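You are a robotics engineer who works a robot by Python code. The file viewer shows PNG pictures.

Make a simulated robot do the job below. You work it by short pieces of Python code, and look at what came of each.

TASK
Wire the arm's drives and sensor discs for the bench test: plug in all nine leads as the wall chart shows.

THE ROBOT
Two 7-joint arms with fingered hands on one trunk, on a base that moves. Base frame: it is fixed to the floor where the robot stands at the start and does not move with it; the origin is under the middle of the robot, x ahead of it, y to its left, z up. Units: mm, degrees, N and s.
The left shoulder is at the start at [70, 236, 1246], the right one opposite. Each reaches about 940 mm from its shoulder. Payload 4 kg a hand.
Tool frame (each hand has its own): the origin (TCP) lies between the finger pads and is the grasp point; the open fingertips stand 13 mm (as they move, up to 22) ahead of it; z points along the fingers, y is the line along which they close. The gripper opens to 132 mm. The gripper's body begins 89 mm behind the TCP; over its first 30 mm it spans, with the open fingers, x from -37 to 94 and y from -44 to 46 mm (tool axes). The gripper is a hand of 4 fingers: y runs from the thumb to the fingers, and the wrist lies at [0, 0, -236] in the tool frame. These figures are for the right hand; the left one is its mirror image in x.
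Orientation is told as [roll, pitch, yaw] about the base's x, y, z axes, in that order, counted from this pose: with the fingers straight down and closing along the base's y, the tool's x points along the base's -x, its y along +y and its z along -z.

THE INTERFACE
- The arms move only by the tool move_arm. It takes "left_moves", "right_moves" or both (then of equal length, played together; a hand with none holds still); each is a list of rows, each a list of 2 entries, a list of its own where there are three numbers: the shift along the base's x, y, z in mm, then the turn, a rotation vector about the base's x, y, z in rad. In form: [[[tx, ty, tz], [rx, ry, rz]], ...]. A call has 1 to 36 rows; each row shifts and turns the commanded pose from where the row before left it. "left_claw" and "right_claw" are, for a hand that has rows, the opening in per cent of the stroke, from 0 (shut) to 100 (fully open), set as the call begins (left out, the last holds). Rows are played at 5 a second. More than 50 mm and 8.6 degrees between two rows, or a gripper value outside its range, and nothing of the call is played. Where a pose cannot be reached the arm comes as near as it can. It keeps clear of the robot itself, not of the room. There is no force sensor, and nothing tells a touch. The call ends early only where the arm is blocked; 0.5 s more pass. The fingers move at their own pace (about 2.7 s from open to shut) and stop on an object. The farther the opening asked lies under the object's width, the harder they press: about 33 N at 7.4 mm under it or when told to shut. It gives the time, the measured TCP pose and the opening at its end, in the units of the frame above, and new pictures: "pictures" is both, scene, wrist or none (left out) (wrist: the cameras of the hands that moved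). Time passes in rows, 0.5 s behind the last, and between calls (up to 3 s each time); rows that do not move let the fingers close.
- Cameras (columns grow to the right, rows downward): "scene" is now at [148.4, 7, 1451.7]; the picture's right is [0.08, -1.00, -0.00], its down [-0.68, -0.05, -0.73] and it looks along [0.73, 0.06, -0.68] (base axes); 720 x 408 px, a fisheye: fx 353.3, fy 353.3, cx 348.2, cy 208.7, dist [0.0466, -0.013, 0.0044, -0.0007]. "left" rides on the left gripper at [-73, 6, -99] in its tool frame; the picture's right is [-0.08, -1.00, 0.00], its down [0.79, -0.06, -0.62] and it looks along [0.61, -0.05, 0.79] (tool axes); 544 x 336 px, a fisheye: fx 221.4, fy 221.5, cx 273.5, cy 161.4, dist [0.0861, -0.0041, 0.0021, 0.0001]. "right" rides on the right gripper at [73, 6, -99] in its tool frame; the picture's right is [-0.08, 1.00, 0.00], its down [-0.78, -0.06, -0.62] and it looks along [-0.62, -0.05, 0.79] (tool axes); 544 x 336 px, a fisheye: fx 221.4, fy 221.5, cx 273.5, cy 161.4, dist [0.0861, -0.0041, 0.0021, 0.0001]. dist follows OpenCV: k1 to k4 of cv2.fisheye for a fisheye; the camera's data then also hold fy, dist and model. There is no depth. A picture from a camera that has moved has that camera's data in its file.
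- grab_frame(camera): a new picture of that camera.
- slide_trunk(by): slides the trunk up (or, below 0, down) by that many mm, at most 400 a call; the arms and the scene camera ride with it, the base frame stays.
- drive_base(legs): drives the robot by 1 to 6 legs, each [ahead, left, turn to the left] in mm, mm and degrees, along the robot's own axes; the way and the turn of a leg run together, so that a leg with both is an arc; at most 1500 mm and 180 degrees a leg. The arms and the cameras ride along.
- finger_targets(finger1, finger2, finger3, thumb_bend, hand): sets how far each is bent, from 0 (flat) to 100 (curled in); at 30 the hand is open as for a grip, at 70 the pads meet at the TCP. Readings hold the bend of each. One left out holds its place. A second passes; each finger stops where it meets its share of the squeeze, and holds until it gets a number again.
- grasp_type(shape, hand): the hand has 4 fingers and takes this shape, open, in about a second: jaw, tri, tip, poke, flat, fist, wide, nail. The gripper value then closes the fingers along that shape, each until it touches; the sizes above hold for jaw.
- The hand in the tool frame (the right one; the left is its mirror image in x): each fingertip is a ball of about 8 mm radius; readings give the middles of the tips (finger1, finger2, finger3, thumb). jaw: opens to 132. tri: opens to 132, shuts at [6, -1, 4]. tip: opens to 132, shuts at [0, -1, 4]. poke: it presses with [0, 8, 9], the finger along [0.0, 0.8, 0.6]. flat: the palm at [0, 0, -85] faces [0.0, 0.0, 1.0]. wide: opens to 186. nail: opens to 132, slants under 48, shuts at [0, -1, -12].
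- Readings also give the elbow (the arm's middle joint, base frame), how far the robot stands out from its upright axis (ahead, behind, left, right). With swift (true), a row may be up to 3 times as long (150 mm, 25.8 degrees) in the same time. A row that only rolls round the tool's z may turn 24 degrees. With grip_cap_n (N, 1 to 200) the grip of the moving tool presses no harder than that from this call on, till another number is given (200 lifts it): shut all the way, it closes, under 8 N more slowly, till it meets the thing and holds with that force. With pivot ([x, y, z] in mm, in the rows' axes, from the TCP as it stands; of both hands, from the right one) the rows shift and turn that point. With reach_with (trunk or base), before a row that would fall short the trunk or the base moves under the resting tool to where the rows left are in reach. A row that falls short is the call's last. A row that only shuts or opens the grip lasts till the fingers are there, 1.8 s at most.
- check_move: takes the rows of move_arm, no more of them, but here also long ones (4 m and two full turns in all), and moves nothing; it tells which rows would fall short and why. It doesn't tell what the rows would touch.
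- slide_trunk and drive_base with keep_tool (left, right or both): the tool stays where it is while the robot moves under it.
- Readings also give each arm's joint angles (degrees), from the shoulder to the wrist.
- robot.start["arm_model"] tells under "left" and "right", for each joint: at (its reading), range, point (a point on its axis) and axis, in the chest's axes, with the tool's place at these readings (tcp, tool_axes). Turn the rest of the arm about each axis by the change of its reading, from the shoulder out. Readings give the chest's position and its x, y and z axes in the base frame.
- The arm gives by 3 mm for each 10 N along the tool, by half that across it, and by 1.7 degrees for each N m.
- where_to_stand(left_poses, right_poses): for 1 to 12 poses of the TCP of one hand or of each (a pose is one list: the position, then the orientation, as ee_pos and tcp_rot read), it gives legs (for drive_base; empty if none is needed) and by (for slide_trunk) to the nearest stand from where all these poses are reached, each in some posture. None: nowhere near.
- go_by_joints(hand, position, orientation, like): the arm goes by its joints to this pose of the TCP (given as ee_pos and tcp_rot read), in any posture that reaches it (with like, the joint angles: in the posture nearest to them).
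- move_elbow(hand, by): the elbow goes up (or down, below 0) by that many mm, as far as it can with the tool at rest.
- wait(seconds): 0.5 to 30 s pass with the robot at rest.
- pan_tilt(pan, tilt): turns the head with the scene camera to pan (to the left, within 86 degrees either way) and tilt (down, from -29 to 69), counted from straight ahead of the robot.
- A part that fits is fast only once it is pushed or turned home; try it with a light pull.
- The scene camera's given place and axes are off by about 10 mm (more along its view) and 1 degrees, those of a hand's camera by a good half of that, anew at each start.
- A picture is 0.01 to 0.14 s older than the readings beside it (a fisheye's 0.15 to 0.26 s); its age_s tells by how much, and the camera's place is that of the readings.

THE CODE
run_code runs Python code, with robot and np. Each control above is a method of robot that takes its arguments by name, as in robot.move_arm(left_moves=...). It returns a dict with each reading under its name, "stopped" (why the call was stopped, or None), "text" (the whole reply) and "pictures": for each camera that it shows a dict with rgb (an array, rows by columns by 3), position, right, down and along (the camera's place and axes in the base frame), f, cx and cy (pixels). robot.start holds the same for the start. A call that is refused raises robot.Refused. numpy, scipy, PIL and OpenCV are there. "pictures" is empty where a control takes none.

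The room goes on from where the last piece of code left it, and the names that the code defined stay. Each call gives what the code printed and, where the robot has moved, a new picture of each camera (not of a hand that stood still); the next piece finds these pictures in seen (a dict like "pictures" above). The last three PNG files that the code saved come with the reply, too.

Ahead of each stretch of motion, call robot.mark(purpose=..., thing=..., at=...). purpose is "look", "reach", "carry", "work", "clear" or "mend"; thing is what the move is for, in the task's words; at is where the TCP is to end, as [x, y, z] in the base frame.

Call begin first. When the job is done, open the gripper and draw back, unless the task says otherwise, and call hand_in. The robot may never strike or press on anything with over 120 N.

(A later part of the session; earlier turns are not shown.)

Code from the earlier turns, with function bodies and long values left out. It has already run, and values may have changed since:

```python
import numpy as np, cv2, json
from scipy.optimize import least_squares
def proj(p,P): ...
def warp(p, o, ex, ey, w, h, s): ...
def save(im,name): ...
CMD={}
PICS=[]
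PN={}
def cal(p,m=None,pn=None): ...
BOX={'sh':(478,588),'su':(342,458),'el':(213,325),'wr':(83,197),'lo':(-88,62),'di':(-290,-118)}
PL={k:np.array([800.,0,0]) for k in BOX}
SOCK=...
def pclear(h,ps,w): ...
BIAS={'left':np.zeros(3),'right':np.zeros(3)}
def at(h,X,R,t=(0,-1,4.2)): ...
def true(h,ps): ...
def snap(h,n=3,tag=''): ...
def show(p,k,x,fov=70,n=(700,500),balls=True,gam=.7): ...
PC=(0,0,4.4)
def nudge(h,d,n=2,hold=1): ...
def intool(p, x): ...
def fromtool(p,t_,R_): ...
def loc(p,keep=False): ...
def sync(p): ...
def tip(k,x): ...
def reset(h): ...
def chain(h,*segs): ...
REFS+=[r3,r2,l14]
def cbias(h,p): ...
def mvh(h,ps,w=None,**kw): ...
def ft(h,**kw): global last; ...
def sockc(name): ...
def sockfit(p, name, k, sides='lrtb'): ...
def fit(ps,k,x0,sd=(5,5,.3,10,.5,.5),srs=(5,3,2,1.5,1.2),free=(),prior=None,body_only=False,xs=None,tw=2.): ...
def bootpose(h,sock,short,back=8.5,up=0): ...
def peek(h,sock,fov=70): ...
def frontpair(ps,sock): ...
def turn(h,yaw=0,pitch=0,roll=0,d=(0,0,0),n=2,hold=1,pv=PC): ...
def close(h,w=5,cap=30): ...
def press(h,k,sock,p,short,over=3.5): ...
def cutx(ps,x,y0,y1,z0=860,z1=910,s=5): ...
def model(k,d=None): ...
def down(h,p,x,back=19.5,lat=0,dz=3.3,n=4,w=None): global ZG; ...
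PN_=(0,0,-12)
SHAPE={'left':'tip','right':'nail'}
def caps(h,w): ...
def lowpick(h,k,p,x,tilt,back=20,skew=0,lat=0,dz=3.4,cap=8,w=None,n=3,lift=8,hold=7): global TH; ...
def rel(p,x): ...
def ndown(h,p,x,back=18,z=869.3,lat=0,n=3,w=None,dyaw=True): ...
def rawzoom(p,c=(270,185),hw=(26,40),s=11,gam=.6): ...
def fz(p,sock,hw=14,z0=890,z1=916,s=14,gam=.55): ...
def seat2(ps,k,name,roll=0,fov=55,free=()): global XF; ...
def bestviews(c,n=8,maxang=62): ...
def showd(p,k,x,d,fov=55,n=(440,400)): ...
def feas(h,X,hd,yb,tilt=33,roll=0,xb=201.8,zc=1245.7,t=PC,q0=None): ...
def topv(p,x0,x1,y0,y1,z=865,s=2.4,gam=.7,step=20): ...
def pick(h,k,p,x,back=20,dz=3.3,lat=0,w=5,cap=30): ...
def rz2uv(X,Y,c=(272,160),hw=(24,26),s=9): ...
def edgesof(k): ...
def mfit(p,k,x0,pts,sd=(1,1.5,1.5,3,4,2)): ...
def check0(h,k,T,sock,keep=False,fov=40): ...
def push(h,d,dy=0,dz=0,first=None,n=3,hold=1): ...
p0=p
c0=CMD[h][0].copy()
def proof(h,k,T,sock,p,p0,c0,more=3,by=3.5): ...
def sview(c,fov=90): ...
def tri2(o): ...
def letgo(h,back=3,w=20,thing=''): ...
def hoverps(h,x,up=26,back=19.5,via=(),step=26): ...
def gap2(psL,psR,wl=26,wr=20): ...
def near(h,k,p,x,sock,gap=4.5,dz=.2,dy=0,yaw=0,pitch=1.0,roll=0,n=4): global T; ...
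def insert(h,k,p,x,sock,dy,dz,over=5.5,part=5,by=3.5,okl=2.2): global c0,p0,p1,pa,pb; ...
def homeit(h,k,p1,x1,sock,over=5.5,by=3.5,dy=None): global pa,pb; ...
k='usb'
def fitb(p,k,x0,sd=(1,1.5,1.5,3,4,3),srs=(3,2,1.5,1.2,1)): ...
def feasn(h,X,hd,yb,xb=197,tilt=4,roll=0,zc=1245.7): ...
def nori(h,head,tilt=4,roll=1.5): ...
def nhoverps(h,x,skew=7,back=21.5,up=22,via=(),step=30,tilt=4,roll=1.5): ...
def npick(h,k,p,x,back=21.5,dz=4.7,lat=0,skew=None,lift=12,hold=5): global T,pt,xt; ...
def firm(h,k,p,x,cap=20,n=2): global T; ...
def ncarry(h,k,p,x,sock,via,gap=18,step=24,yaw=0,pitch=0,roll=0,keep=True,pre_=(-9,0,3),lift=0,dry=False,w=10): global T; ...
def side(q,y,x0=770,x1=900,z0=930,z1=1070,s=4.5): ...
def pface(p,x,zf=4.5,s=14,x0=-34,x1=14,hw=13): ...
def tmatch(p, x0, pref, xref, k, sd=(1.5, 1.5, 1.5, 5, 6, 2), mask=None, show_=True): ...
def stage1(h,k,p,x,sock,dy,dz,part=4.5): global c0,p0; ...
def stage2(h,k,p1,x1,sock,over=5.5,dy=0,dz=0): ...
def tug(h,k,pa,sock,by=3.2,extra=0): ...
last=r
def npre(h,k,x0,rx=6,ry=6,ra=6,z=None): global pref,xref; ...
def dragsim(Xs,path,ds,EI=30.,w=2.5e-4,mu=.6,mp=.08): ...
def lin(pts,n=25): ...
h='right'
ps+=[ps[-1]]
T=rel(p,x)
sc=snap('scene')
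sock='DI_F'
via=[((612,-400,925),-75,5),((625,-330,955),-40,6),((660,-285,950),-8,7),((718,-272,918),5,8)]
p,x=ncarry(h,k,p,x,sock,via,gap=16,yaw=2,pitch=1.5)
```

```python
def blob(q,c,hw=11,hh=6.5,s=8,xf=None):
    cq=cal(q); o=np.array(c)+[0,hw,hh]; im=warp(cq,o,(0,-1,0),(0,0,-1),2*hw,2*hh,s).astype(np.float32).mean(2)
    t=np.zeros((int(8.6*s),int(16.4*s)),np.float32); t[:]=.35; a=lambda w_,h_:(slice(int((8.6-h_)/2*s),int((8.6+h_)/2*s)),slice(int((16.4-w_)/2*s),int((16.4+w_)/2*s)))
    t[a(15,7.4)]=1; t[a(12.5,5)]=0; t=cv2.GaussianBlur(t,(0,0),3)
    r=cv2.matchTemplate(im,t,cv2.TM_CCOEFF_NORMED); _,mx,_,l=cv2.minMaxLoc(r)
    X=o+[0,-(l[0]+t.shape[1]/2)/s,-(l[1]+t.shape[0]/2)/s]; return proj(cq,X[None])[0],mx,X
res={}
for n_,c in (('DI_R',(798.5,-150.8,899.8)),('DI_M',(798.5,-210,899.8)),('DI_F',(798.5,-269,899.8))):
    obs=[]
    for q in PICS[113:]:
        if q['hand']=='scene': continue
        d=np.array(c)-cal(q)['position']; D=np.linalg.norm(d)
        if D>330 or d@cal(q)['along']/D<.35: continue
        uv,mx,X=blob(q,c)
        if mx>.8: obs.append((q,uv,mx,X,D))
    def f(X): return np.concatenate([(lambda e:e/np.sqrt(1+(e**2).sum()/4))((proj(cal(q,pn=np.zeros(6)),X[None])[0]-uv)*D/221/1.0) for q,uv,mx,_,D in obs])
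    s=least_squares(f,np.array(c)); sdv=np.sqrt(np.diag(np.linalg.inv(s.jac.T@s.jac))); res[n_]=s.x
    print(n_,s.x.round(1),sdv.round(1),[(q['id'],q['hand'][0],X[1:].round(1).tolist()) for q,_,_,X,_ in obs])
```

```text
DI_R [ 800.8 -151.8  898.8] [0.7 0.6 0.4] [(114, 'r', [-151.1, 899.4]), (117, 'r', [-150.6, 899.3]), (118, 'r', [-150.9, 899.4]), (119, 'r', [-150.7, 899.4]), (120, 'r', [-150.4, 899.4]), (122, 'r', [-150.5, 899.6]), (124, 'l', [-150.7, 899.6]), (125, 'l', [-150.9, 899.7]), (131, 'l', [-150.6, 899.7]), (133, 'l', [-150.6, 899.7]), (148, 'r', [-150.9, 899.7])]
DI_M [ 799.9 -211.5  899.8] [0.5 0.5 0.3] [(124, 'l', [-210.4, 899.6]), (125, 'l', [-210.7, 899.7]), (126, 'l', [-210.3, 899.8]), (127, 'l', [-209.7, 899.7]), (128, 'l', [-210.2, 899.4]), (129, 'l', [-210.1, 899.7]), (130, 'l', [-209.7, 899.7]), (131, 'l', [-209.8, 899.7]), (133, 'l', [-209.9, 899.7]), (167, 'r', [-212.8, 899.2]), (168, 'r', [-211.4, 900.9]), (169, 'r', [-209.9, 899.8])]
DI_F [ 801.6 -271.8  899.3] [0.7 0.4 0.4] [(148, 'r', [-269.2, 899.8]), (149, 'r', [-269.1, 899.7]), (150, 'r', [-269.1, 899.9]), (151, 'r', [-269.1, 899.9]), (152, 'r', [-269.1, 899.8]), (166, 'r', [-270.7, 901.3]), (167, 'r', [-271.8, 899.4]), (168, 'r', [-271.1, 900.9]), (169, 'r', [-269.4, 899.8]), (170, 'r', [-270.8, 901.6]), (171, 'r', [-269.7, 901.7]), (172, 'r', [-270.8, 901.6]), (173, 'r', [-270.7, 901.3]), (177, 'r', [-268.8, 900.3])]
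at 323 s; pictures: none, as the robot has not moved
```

```python
print([(q['id'],q['hand'][0]) for q in REFS],BOX)
PL['di']=np.array(PL['di'],float); PL['di'][0]=800.6
REFS_old=list(REFS); REFS[:]=[p]; PN[p['id']]=np.zeros(6); sync(p)
x=fit([p],k,fromtool(p,*T),sd=(.7,1,1,3,4,2),srs=(1.5,1.2,1)); T=rel(p,x)
SOCK['DI_F']=-271.5; l,r_,t_,b_=sockfit(p,'DI_F',k); uv,mx,X=blob(p,sockc('DI_F')); print(X,mx,'tip off',tip(k,x)-X,p['P'])
```

```text
[(8, 's'), (9, 'r'), (10, 's'), (11, 'r'), (0, 'l'), (6, 'l'), (12, 'l'), (18, 'l'), (20, 'l'), (34, 'r'), (31, 'r'), (33, 'l'), (39, 'r'), (49, 'r'), (50, 'r'), (54, 'r'), (83, 'r'), (113, 'l'), (114, 'r'), (117, 'r'), (126, 'l'), (133, 'l'), (148, 'r'), (158, 'l'), (177, 'r')] {'sh': (501, 616), 'su': (358, 478), 'el': (221, 336), 'wr': (86, 201), 'lo': (-92, 60), 'di': (-304, -118)}
fit usb [774.9, -269.9, 898.5, 2.8, 1.4, -1.3] sd [0.5, 0.1, 0.4, 0.3, 0.5, 1.0] inl 0.90
pinch in plug frame [-22.   -0.1   4.5] plug ypr with hand upright [-3.6 -6.2 -1.7]
DI_F edges l 5.55 r -6.65 t 1.85 b -2.95 -> y -272.05 z 899.35
[ 800.5 -272.2  899.4] 0.9751203656196594 tip off [-16.9   2.7  -0.7] [ 754.4 -270.9  890.6]
at 323 s; pictures: none, as the robot has not moved
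```

```python
SOCK['DI_F']=-272.1; SOCK['DI_M']=-211.9
p,x=near(h,k,p,x,sock,gap=3,dz=-.6,yaw=2.2,pitch=2.7,roll=0)
```

```text
loc 178 n 10 [0.39, -0.94, 0.45, 0.05, -0.05, -0.05] med 0.07
hand [ 768.7 -272.4  890.7] tip off socket [-2.8  0.7 -0.4] ypr [2.2 2.7 0.1] tips [[0.0, 12.0, -11.2], [-0.2, -16.6, -13.0]]
at 324 s; pictures: scene, right, a.png
```

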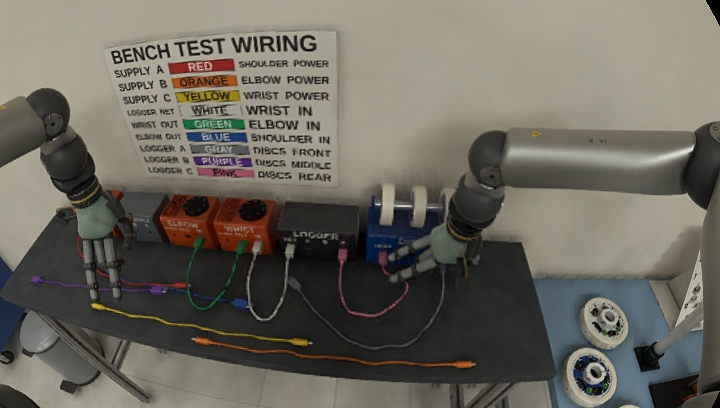

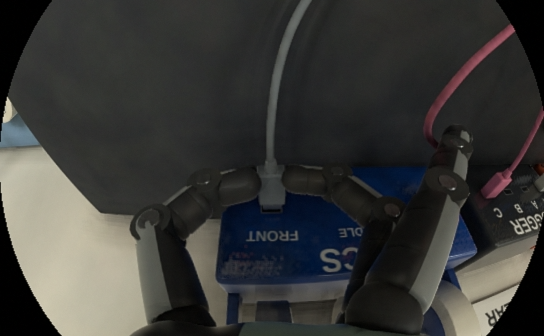

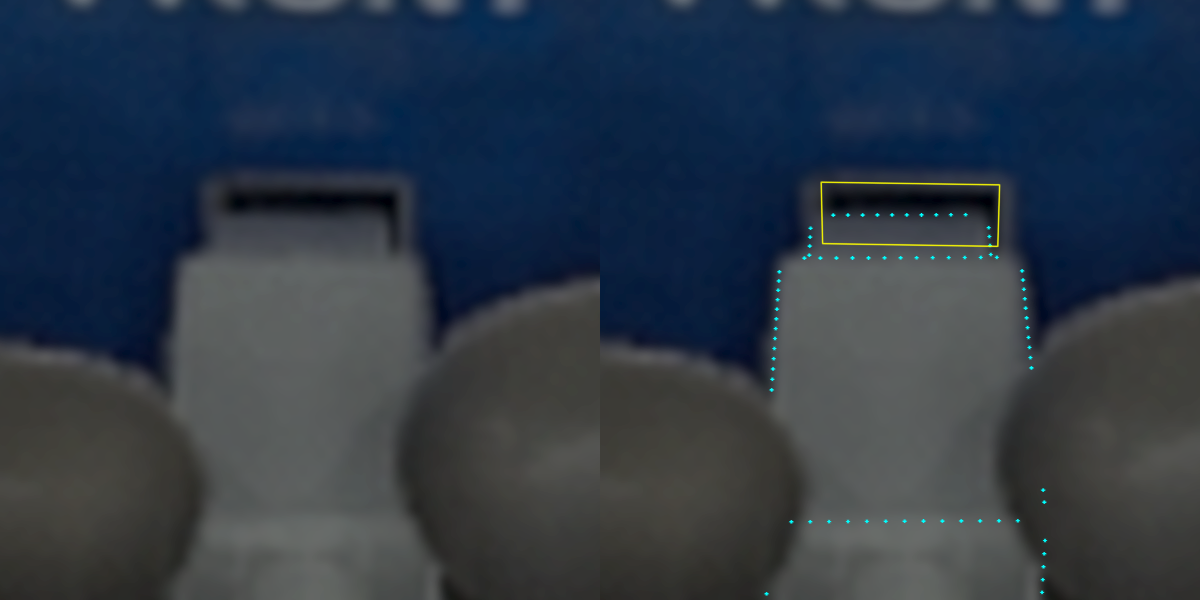

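```python
p,x=stage1(h,k,p,x,sock,-.8,-.2); p1=p
save(fz(p,sock,hw=14,z0=890,z1=908,s=16),'b.png')
if (tip(k,x)-sockc(sock))[0]>2.0: p,x=stage2(h,k,p,x,sock,over=6,dy=0)
```

```text
loc 179 n 10 [-1.19, -0.29, -0.06, 0.0, -0.05, -0.02] med 0.09
hand [ 773.8 -274.   890.3] tip off socket [ 2.3 -0.9 -0.9] ypr [2.3 2.6 0.1] tips [[0.0, 12.0, -11.2], [-0.2, -16.6, -13.0]]
entered: advanced 5.1 of 7.3 [204.6, -128.6, 1244.2]
loc 180 n 9 [-0.9, -0.66, 0.58, 0.03, -0.08, -0.02] med 0.06
hand [ 781.9 -274.1  890.7] tip off socket [10.4 -0.9 -0.6] ypr [2.4 2.4 0. ] tips [[0.2, 12.6, -10.5], [-0.7, -15.0, -12.9]]
pressed: depth 10.4 lag 4.8 [ 1.2 -8.7  5.9] [ 1.2 -9.   5.7]
at 327 s; pictures: scene, right, a.png, b.png
```

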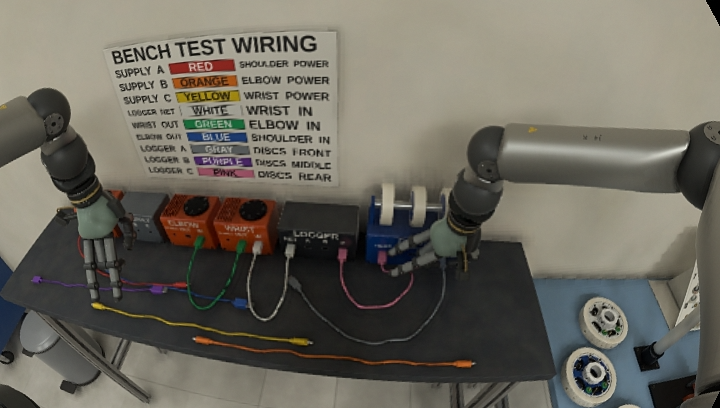

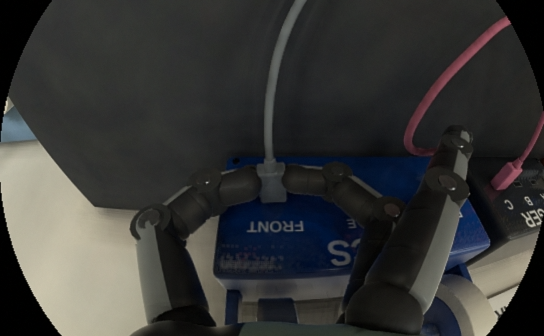

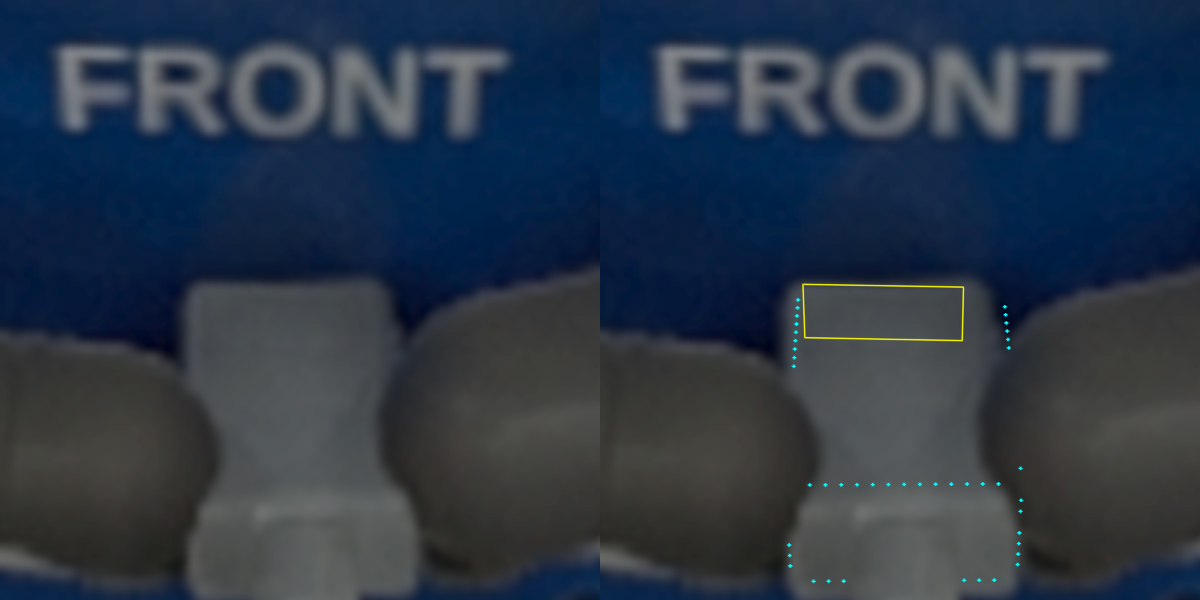

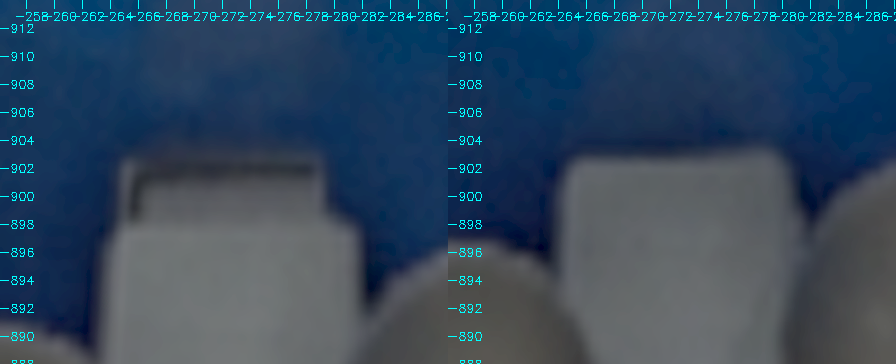

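```python
def regrip(h,k,p,sock,back=23.8,h0=1.8,w=22,cap=25,dy=0):
    global T,p0,c0
    c=p['P']+p['R']@np.array(PN_ if SHAPE[h]=='nail' else PC,float); lag=(CMD[h][0]-c0)[0]-(p['P']-p0['P'])[0]; P,R=CMD[h]
    tgt=sockc(sock)+[-back,dy,h0]; off=(p0['P']-c0)      # true minus commanded when free
    Pn=P-[lag,0,0]; mvh(h,[(Pn,R)]*2,w=w,quiet=True)
    Pt=p['P']+(tgt-c)-off; mvh(h,[((Pn+Pt)/2,R),(Pt,R)],quiet=True)
    r=mvh(h,[CMD[h]]*2,w=0 if SHAPE[h]=='nail' else 5,grip_cap_n=cap,quiet=True); print(r[h+'_grip_width'],r[h+'_bend']); ft(h,finger1=0,finger3=0)
    p2=snap(h); loc(p2); sync(p2); p0=p2; c0=CMD[h][0].copy()
    x2=np.r_[sockc(sock)+[-1,0,0],0,0,0]; T=rel(p2,x2); save(show(p2,k,x2,50,(600,600),False),'a.png'); return p2,x2
pa=p; robot.mark(purpose='work',thing='press the gray plug home in DISCS FRONT',at=list(CMD[h][0]))
p,x=regrip(h,k,p,sock,h0=1.3,dy=-.5); p1=p
save(np.hstack([fz(q,sock,hw=16,z0=888,z1=914) for q in (pa,p)]),'b.png')
```

```text
10.0 [13.0, 73.0, 14.0, 56.0]
[[23.3, 101.7, -11.8], [-0.3, 12.4, -10.8], [-22.9, 100.4, -10.2], [-0.3, -16.0, -13.1]] [1.0, 73.0, 2.0, 56.0]
loc 181 n 9 [-0.49, -1.08, 0.47, 0.06, -0.05, -0.01] med 0.06
pinch in plug frame [-23.4  -1.5   1.4] plug ypr with hand upright [-5.9 -8.9 -2.2]
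at 331 s; pictures: scene, right, a.png, b.png
```

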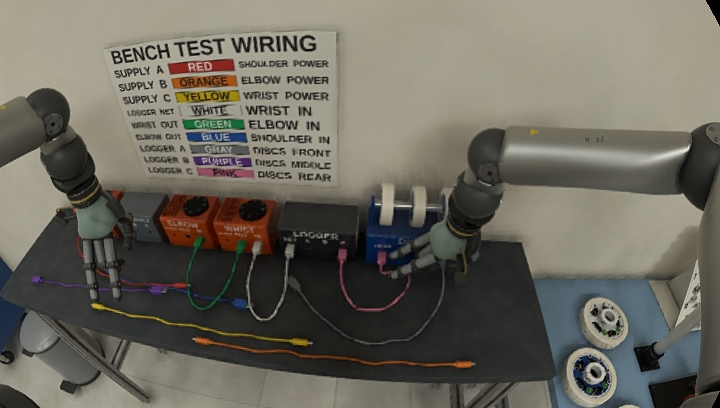

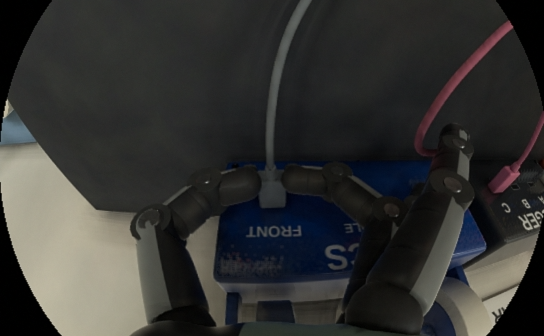

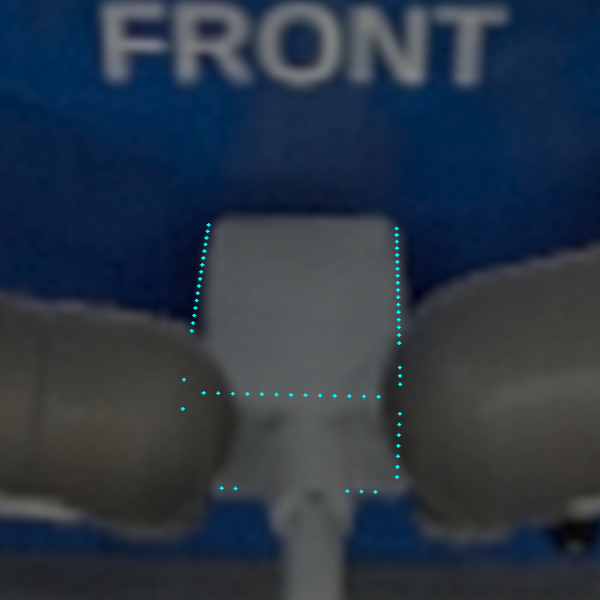

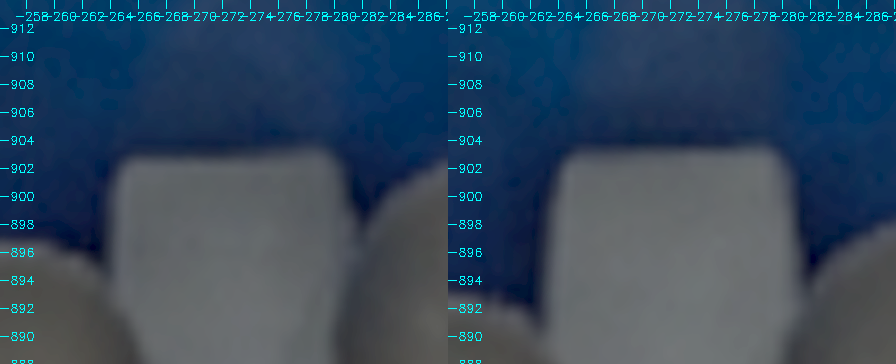

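```python
push(h,7.5,.8,0,n=3,hold=2); pa,xa=check0(h,k,T,sock,fov=48); print('advanced',pa['P']-p0['P'])
p,x=tug(h,k,pa,sock)
save(np.hstack([fz(q,sock,hw=16,z0=888,z1=914) for q in (p1,pa,p)]),'b.png')
```

```text
loc 182 n 9 [-0.79, 0.39, 0.62, -0.03, -0.06, 0.03] med 0.08
hand [ 778.6 -273.7  889.2] tip off socket [ 8.4 -0.6 -0.5] ypr [-0.1 -0.3 -0.2] tips [[0.3, 12.6, -10.5], [0.1, -14.9, -12.8]]
advanced [ 0.6 -0.6 -0.3]
loc 183 n 9 [-1.38, 0.04, 0.29, -0.02, -0.1, 0.03] med 0.07
hand [ 777.8 -273.   889.1] tip off socket [ 7.5  0.  -0.3] ypr [-0.2  0.  -0. ] tips [[0.7, 11.8, -10.6], [0.1, -14.9, -12.8]]
pull: hand moved -0.8 of -10.1
at 333 s; pictures: scene, a.png, b.png
```

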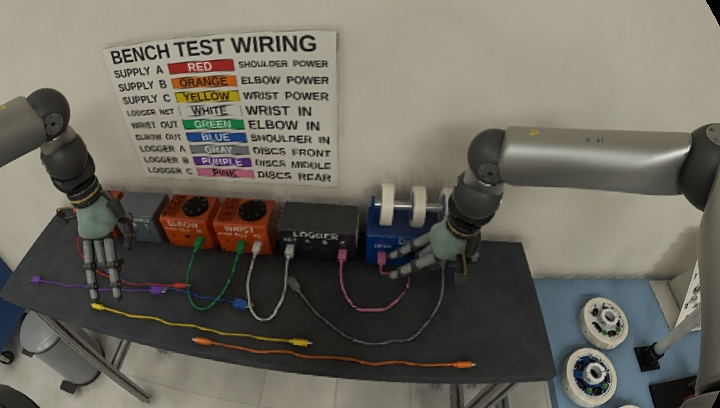

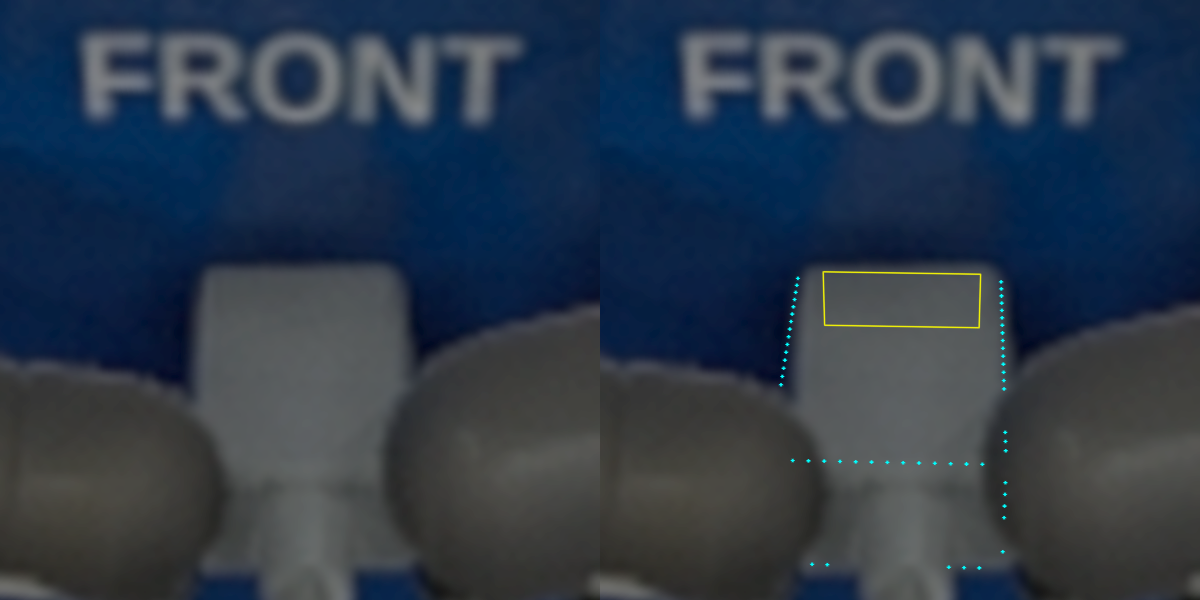

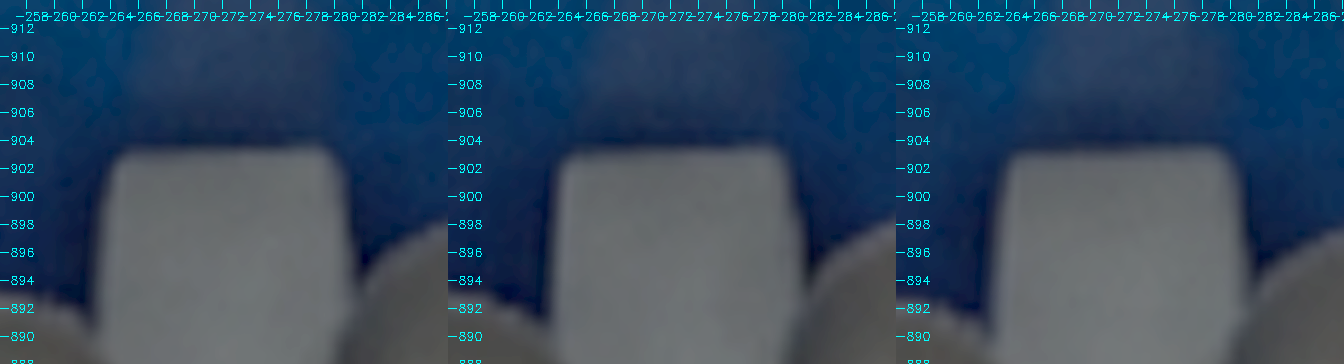

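```python
letgo('right',3,25)
REFS[:]=[q for q in REFS_old if q['id']!=177]
sc=snap('scene'); save(topv(sc,540,810,-330,200,z=865,s=2.5),'b.png')
pl=snap('left'); loc(pl); sync(pl); save(topv(pl,560,810,200,480,z=865,s=3.2),'a.png')
```

```text
opened to 26.2 [2.0, 67.0, 3.0, 50.0]
loc 185 n 42 [-0.52, 0.31, -0.31, 0.05, 0.02, 0.1] med 0.12
at 334 s; pictures: scene, right, b.png, a.png
```

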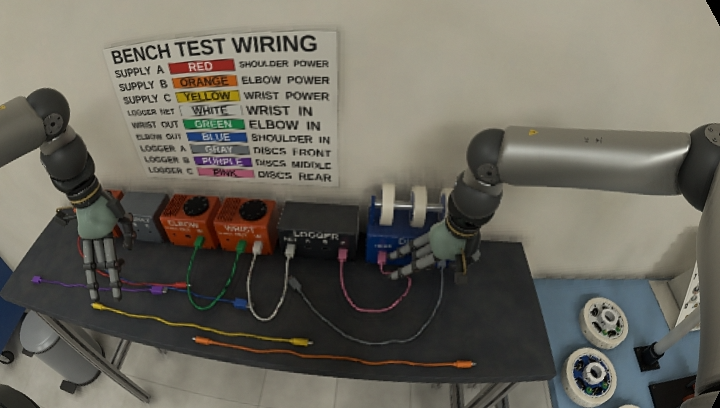

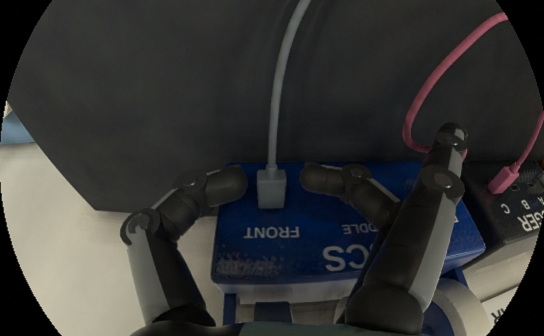

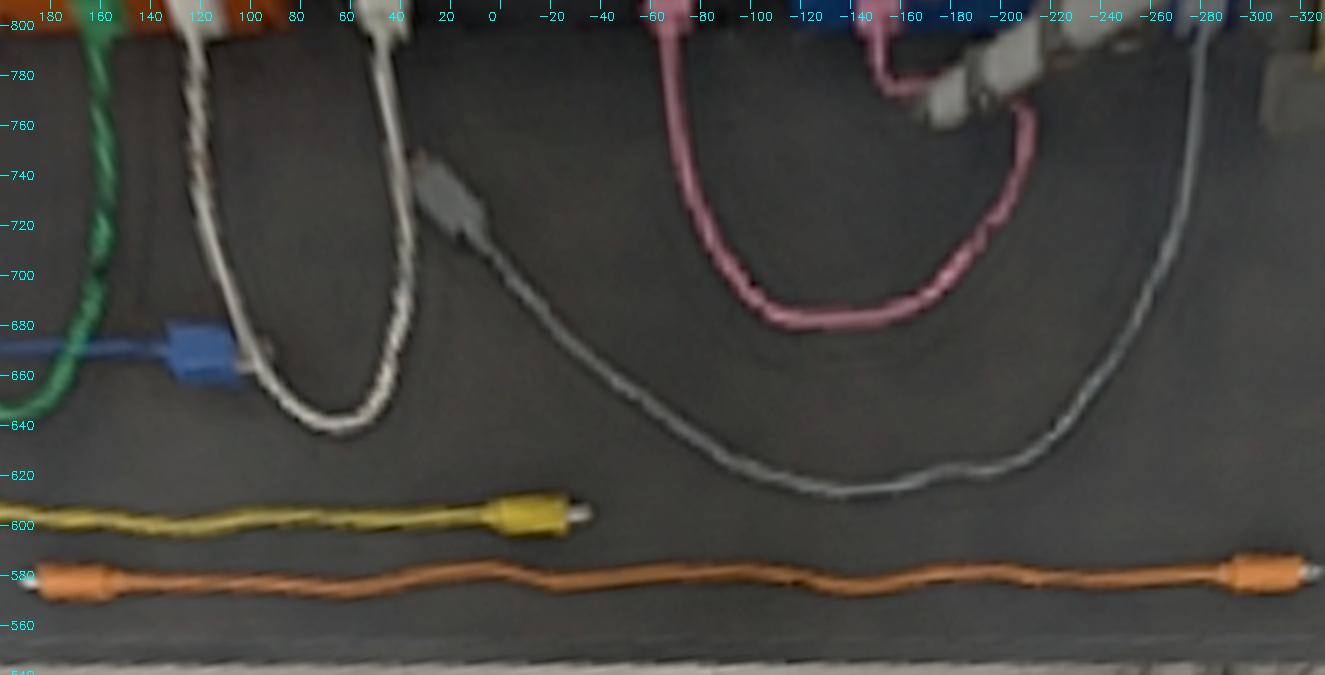

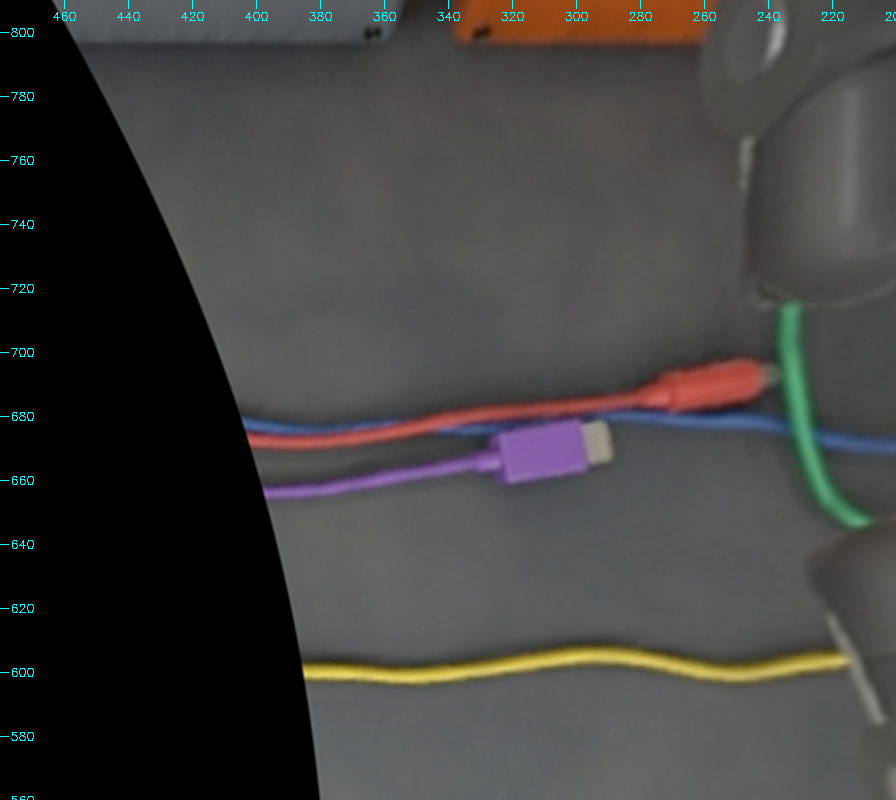

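```python
THING='gray lead, left plug'; h='right'
x=np.array([737,27,865.1,47,0,0.]); P_,R_=CMD[h]; BIAS[h]=np.array([0,-1.,1.5])
pre_ps=chain(h,([(P_+[-12,0,26],R_)],14)); sv=CMD[h]; CMD[h]=pre_ps[-1]
ps,G=nhoverps(h,x,skew=12,back=21,up=26,roll=2.3,via=[at(h,(735,-240,955),nori(h,12,7),PN_),at(h,(715,-60,950),nori(h,48,5,2),PN_)],step=34); CMD[h]=sv; ps=pre_ps+ps+[ps[-1]]
pclear(h,true(h,ps),25); print(gap2([CMD['left']],ps,25,25).min()); robot.mark(purpose='reach',thing=THING,at=list(G+[0,0,-12])); mvh(h,ps)
p,x=npre(h,k,x,ra=12,rx=7,ry=7)
```

```text
clear (box,table) {'thumb': (12.5, 24.4), 'finger': (20.7, 26.8), 'rear': (51.6, 29.0), 'front': (6.4, 32.2), 'cam': (95.6, 104.2), 'palm': (0.0, 106.4)}
217.0
t 337.6 stopped None base [196.6, -129.6, 0.1] chest [204.0, -124.8, 1246.5]
right [724.7, 15.4, 883.3] [2.2, -4.0, 58.9] w 25.7 q [103.0, -14.2, -120.7, 70.6, -56.2, 22.5, 30.1]
 err right [2.  1.8 1.8] [-0.1 -0.1  0.1] None
loc 186 n 24 [0.63, 0.02, 0.23, -0.01, 0.04, 0.02] med 0.11
bias [1.5 1.7 1.6]
fit usb [736.2, 28.7, 864.9, 42.4, -0.2, 0.2] sd [0.2, 0.2, 0.3, 0.3, 0.3, 0.5] inl 0.78
pinch in plug frame [-18.7  -2.5  30.2] plug ypr with hand upright [-16.7  -3.5  -3.1]
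pinch [724.1  14.4 895.1] [[-0.5, 21.2, -10.7], [-0.1, -22.1, -11.8]]
at 338 s; pictures: scene, right, a.png
```

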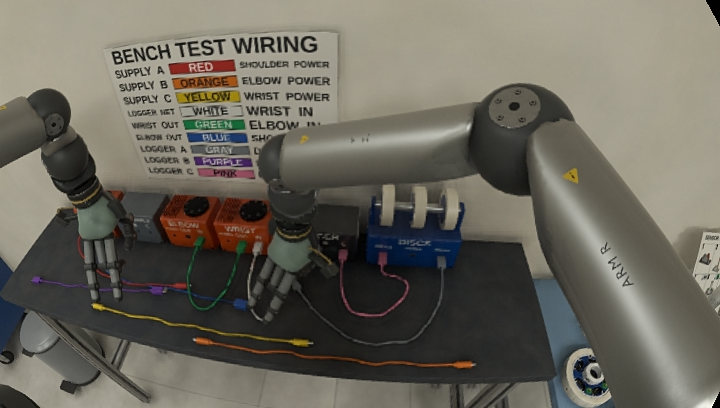

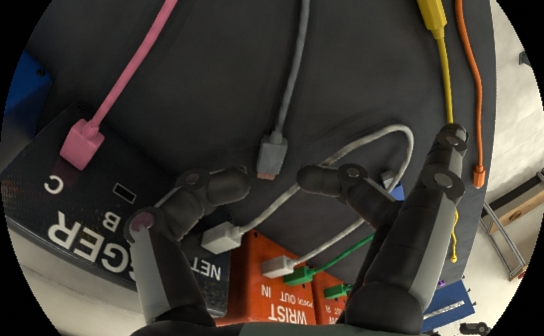

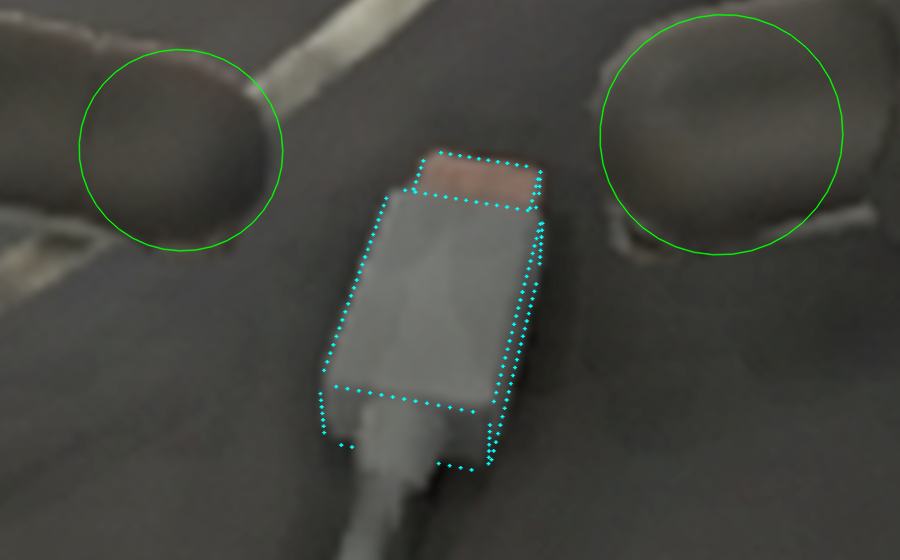

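```python
import inspect
print(h,k,THING,x,last['left_ee_pos'] if 'left_ee_pos' in last else list(last.keys()))
pp=snap('right'); loc(pp); sync(pp)
save(show(pp,k,x,110,(1000,640)),'a.png')
sc=robot.grab_frame(camera='scene')['pictures']['scene']
from PIL import Image
Image.fromarray(sc['rgb']).resize((1440,816),Image.LANCZOS).save('b.png')
Image.fromarray(pp['rgb']).resize((1088,672),Image.LANCZOS).save('c.png')
```

```text
right usb gray lead, left plug [736.2  28.7 864.9  42.4  -0.2   0.2] [659.5, 327.1, 980.0]
loc 187 n 24 [0.63, 0.02, 0.23, -0.01, 0.04, 0.02] med 0.11
at 338 s; pictures: a.png, b.png, c.png
```

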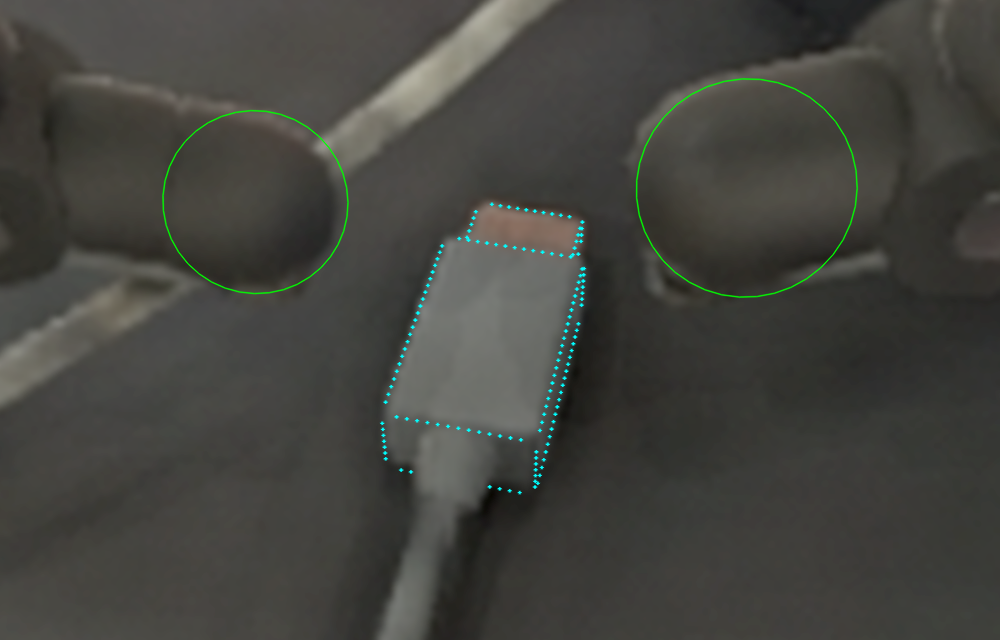

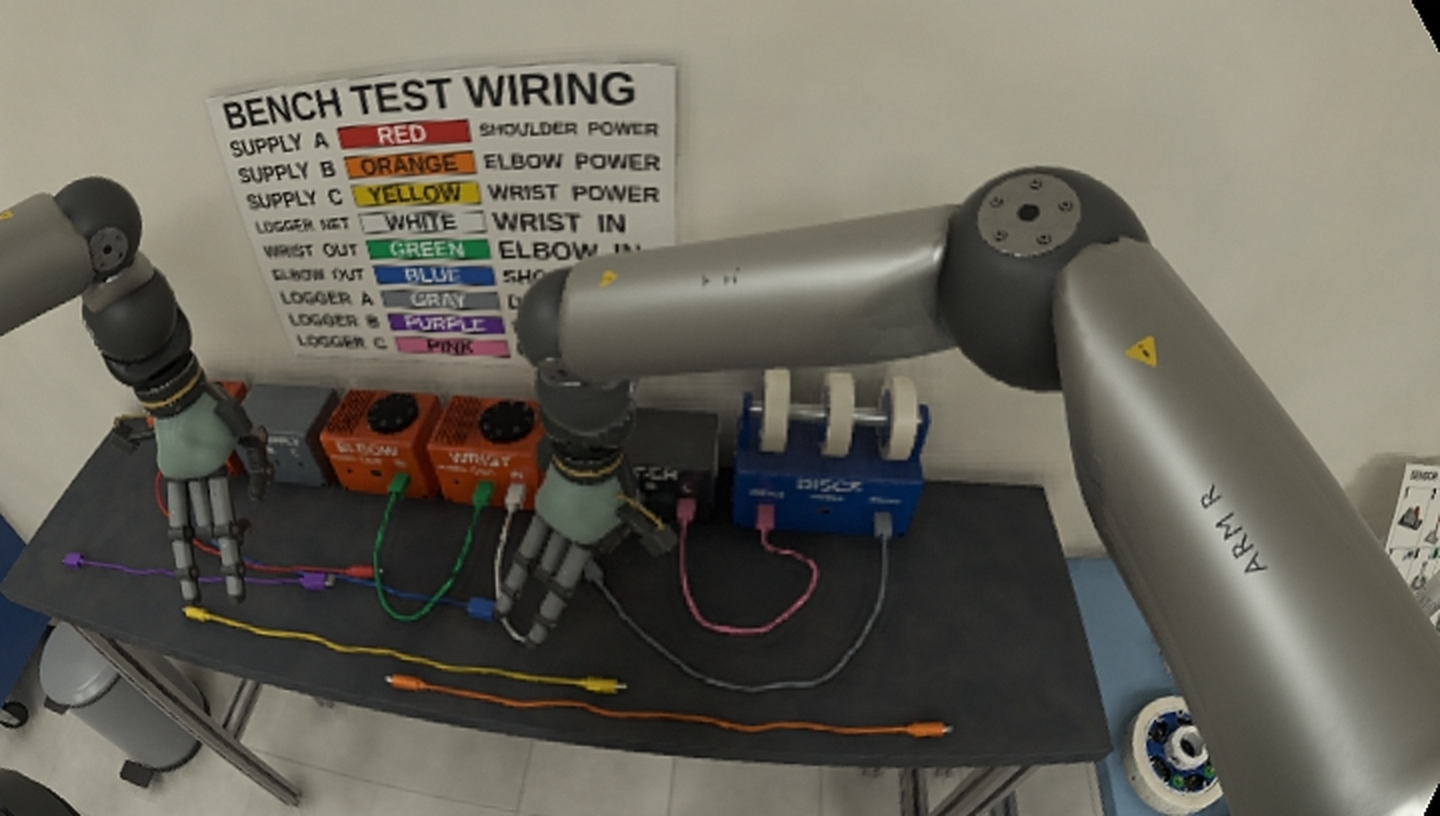

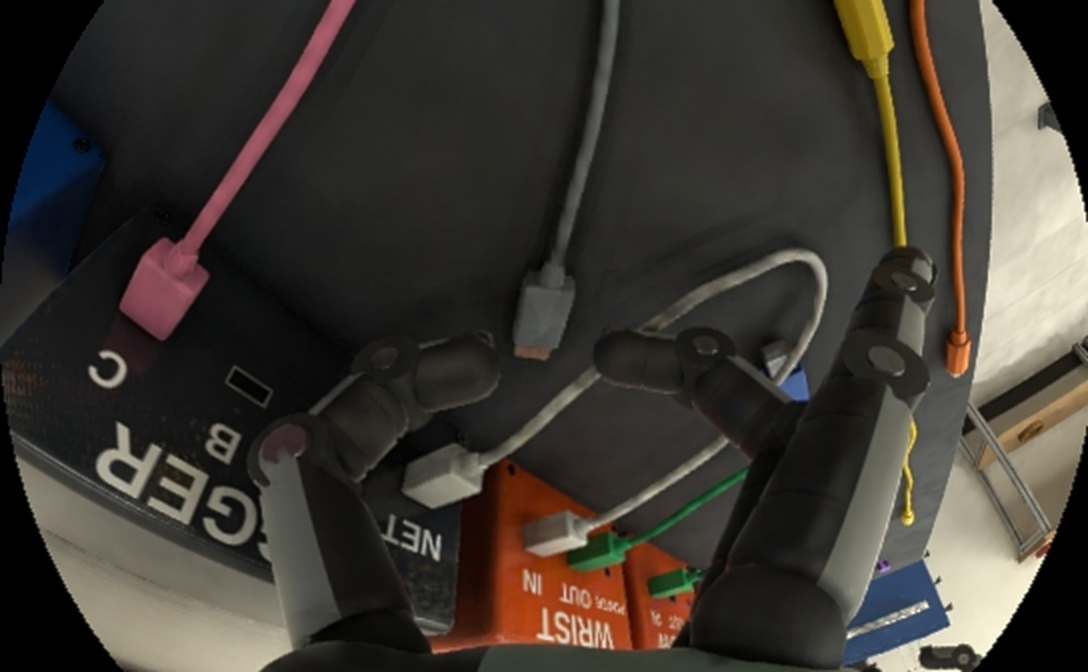

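```python
robot.mark(purpose='reach',thing=THING,at=[721,15,869])
p,x=npick(h,k,p,x,back=20.5,skew=12,lift=10)
```

```text
down by [ -3.    0.6 -25.6] turn -4.476281259723862
12.5 [10.0, 72.0, 8.0, 55.0]
loc 188 n 6 [-0.14, -0.39, -0.74, 0.01, -0.05, 0.02] med 0.07
fit usb [735.0, 30.9, 865.1, 45.4, -3.0, 1.8] sd [0.4, 0.5, 0.5, 0.3, 0.4, 1.0] inl 0.94
pinch in plug frame [-22.5  -0.    4.2] plug ypr with hand upright [-9.3 -6.6 -1.6]
12.5 [20.0, 72.0, 14.0, 55.0]
loc 189 n 16 [0.5, 0.78, 1.32, -0.0, -0.0, 0.04] med 0.09
fit usb [735.6, 28.9, 873.0, 45.4, -2.8, 0.3] sd [0.3, 0.4, 0.4, 0.3, 0.4, 1.0] inl 0.97
pinch in plug frame [-22.3   0.    4. ] plug ypr with hand upright [-9.3 -6.5 -2.6]
at 341 s; pictures: scene, right, a.png
```

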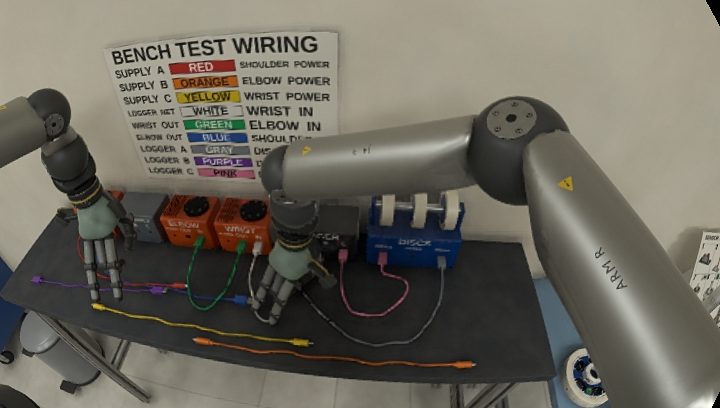

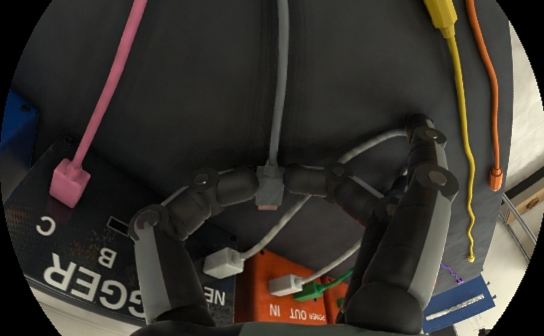

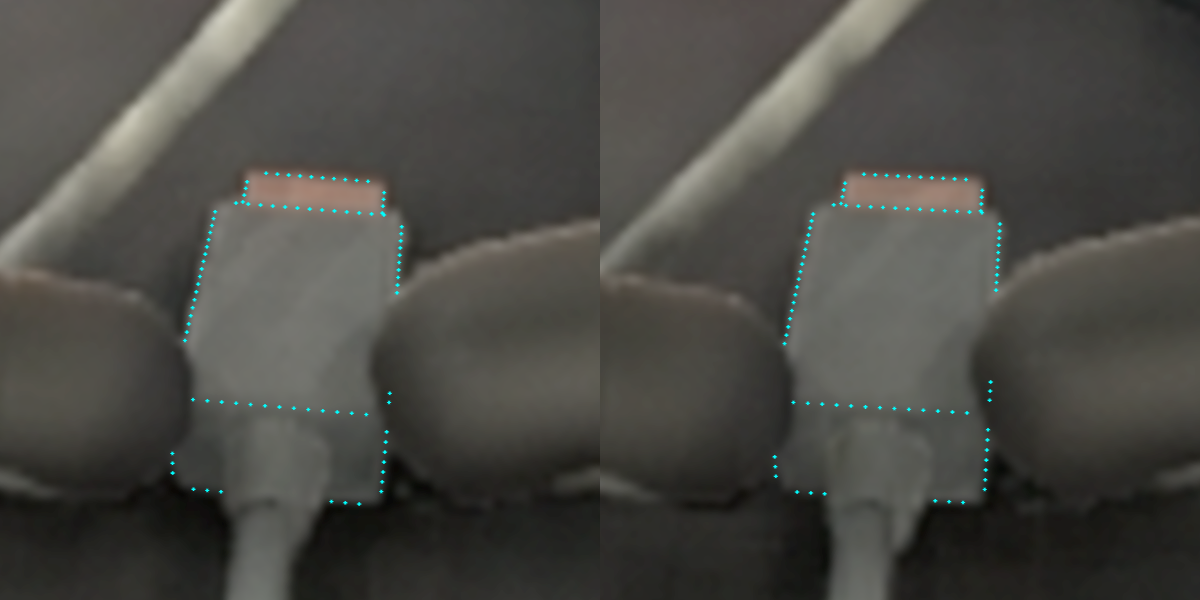

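```python
def firm(h,k,p,x,cap=20,n=2,f1=0,f3=0,d=(0,0,0)):
    global T
    T=intool(p,x); r=mvh(h,nudge(h,d,n,0),w=0,grip_cap_n=cap,quiet=True); print(r[h+'_grip_width'],r[h+'_bend']); ft(h,finger1=f1,finger3=f3)
    p2=snap(h); loc(p2); sync(p2); x2=fit([p2],k,fromtool(p2,*T),sd=(1,1,1,3,4,8),srs=(2.5,2,1.5,1.2,1)); T=rel(p2,x2); cbias(h,p2)
    save(np.hstack([show(p,k,x,50,(600,600),False),show(p2,k,x2,50,(600,600),False)]),'a.png'); return p2,x2
p,x=firm(h,k,p,x,f1=20,f3=20,d=(-2,-8,5))
ncarry(h,k,p,x,'LO_A',via=[((718,-6,900),38),((728,-3,922),20)],gap=16,yaw=3,pitch=1,roll=2,dry=True,w=13)
```

```text
10.7 [23.0, 73.0, 16.0, 56.0]
[[22.8, 85.0, 0.5], [-0.1, 12.4, -11.5], [-22.9, 91.3, -2.7], [0.7, -16.2, -12.9]] [20.0, 73.0, 12.0, 56.0]
loc 190 n 17 [0.55, -0.36, 0.59, 0.05, 0.04, -0.01] med 0.07
fit usb [731.9, 23.9, 879.0, 49.3, -3.0, 1.5] sd [0.4, 0.5, 0.5, 0.4, 0.5, 1.1] inl 0.93
pinch in plug frame [-22.1   0.    3.5] plug ypr with hand upright [-5.3 -6.8 -1. ]
bias [0.  2.  0.7]
clear (box,table) {'thumb': (29.6, 20.2), 'finger': (40.5, 22.0), 'rear': (74.3, 23.9), 'front': (29.2, 27.1), 'cam': (115.1, 99.8), 'palm': (34.2, 102.0)}
10 rows; end [ 2.3 -8.   8. ]
clear (box,table) {'thumb': (6.9, 32.5), 'finger': (15.8, 34.4), 'rear': (49.6, 35.1), 'front': (4.5, 41.6), 'cam': (98.2, 105.8), 'palm': (20.3, 114.5)}
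at 343 s; pictures: scene, right, a.png
```

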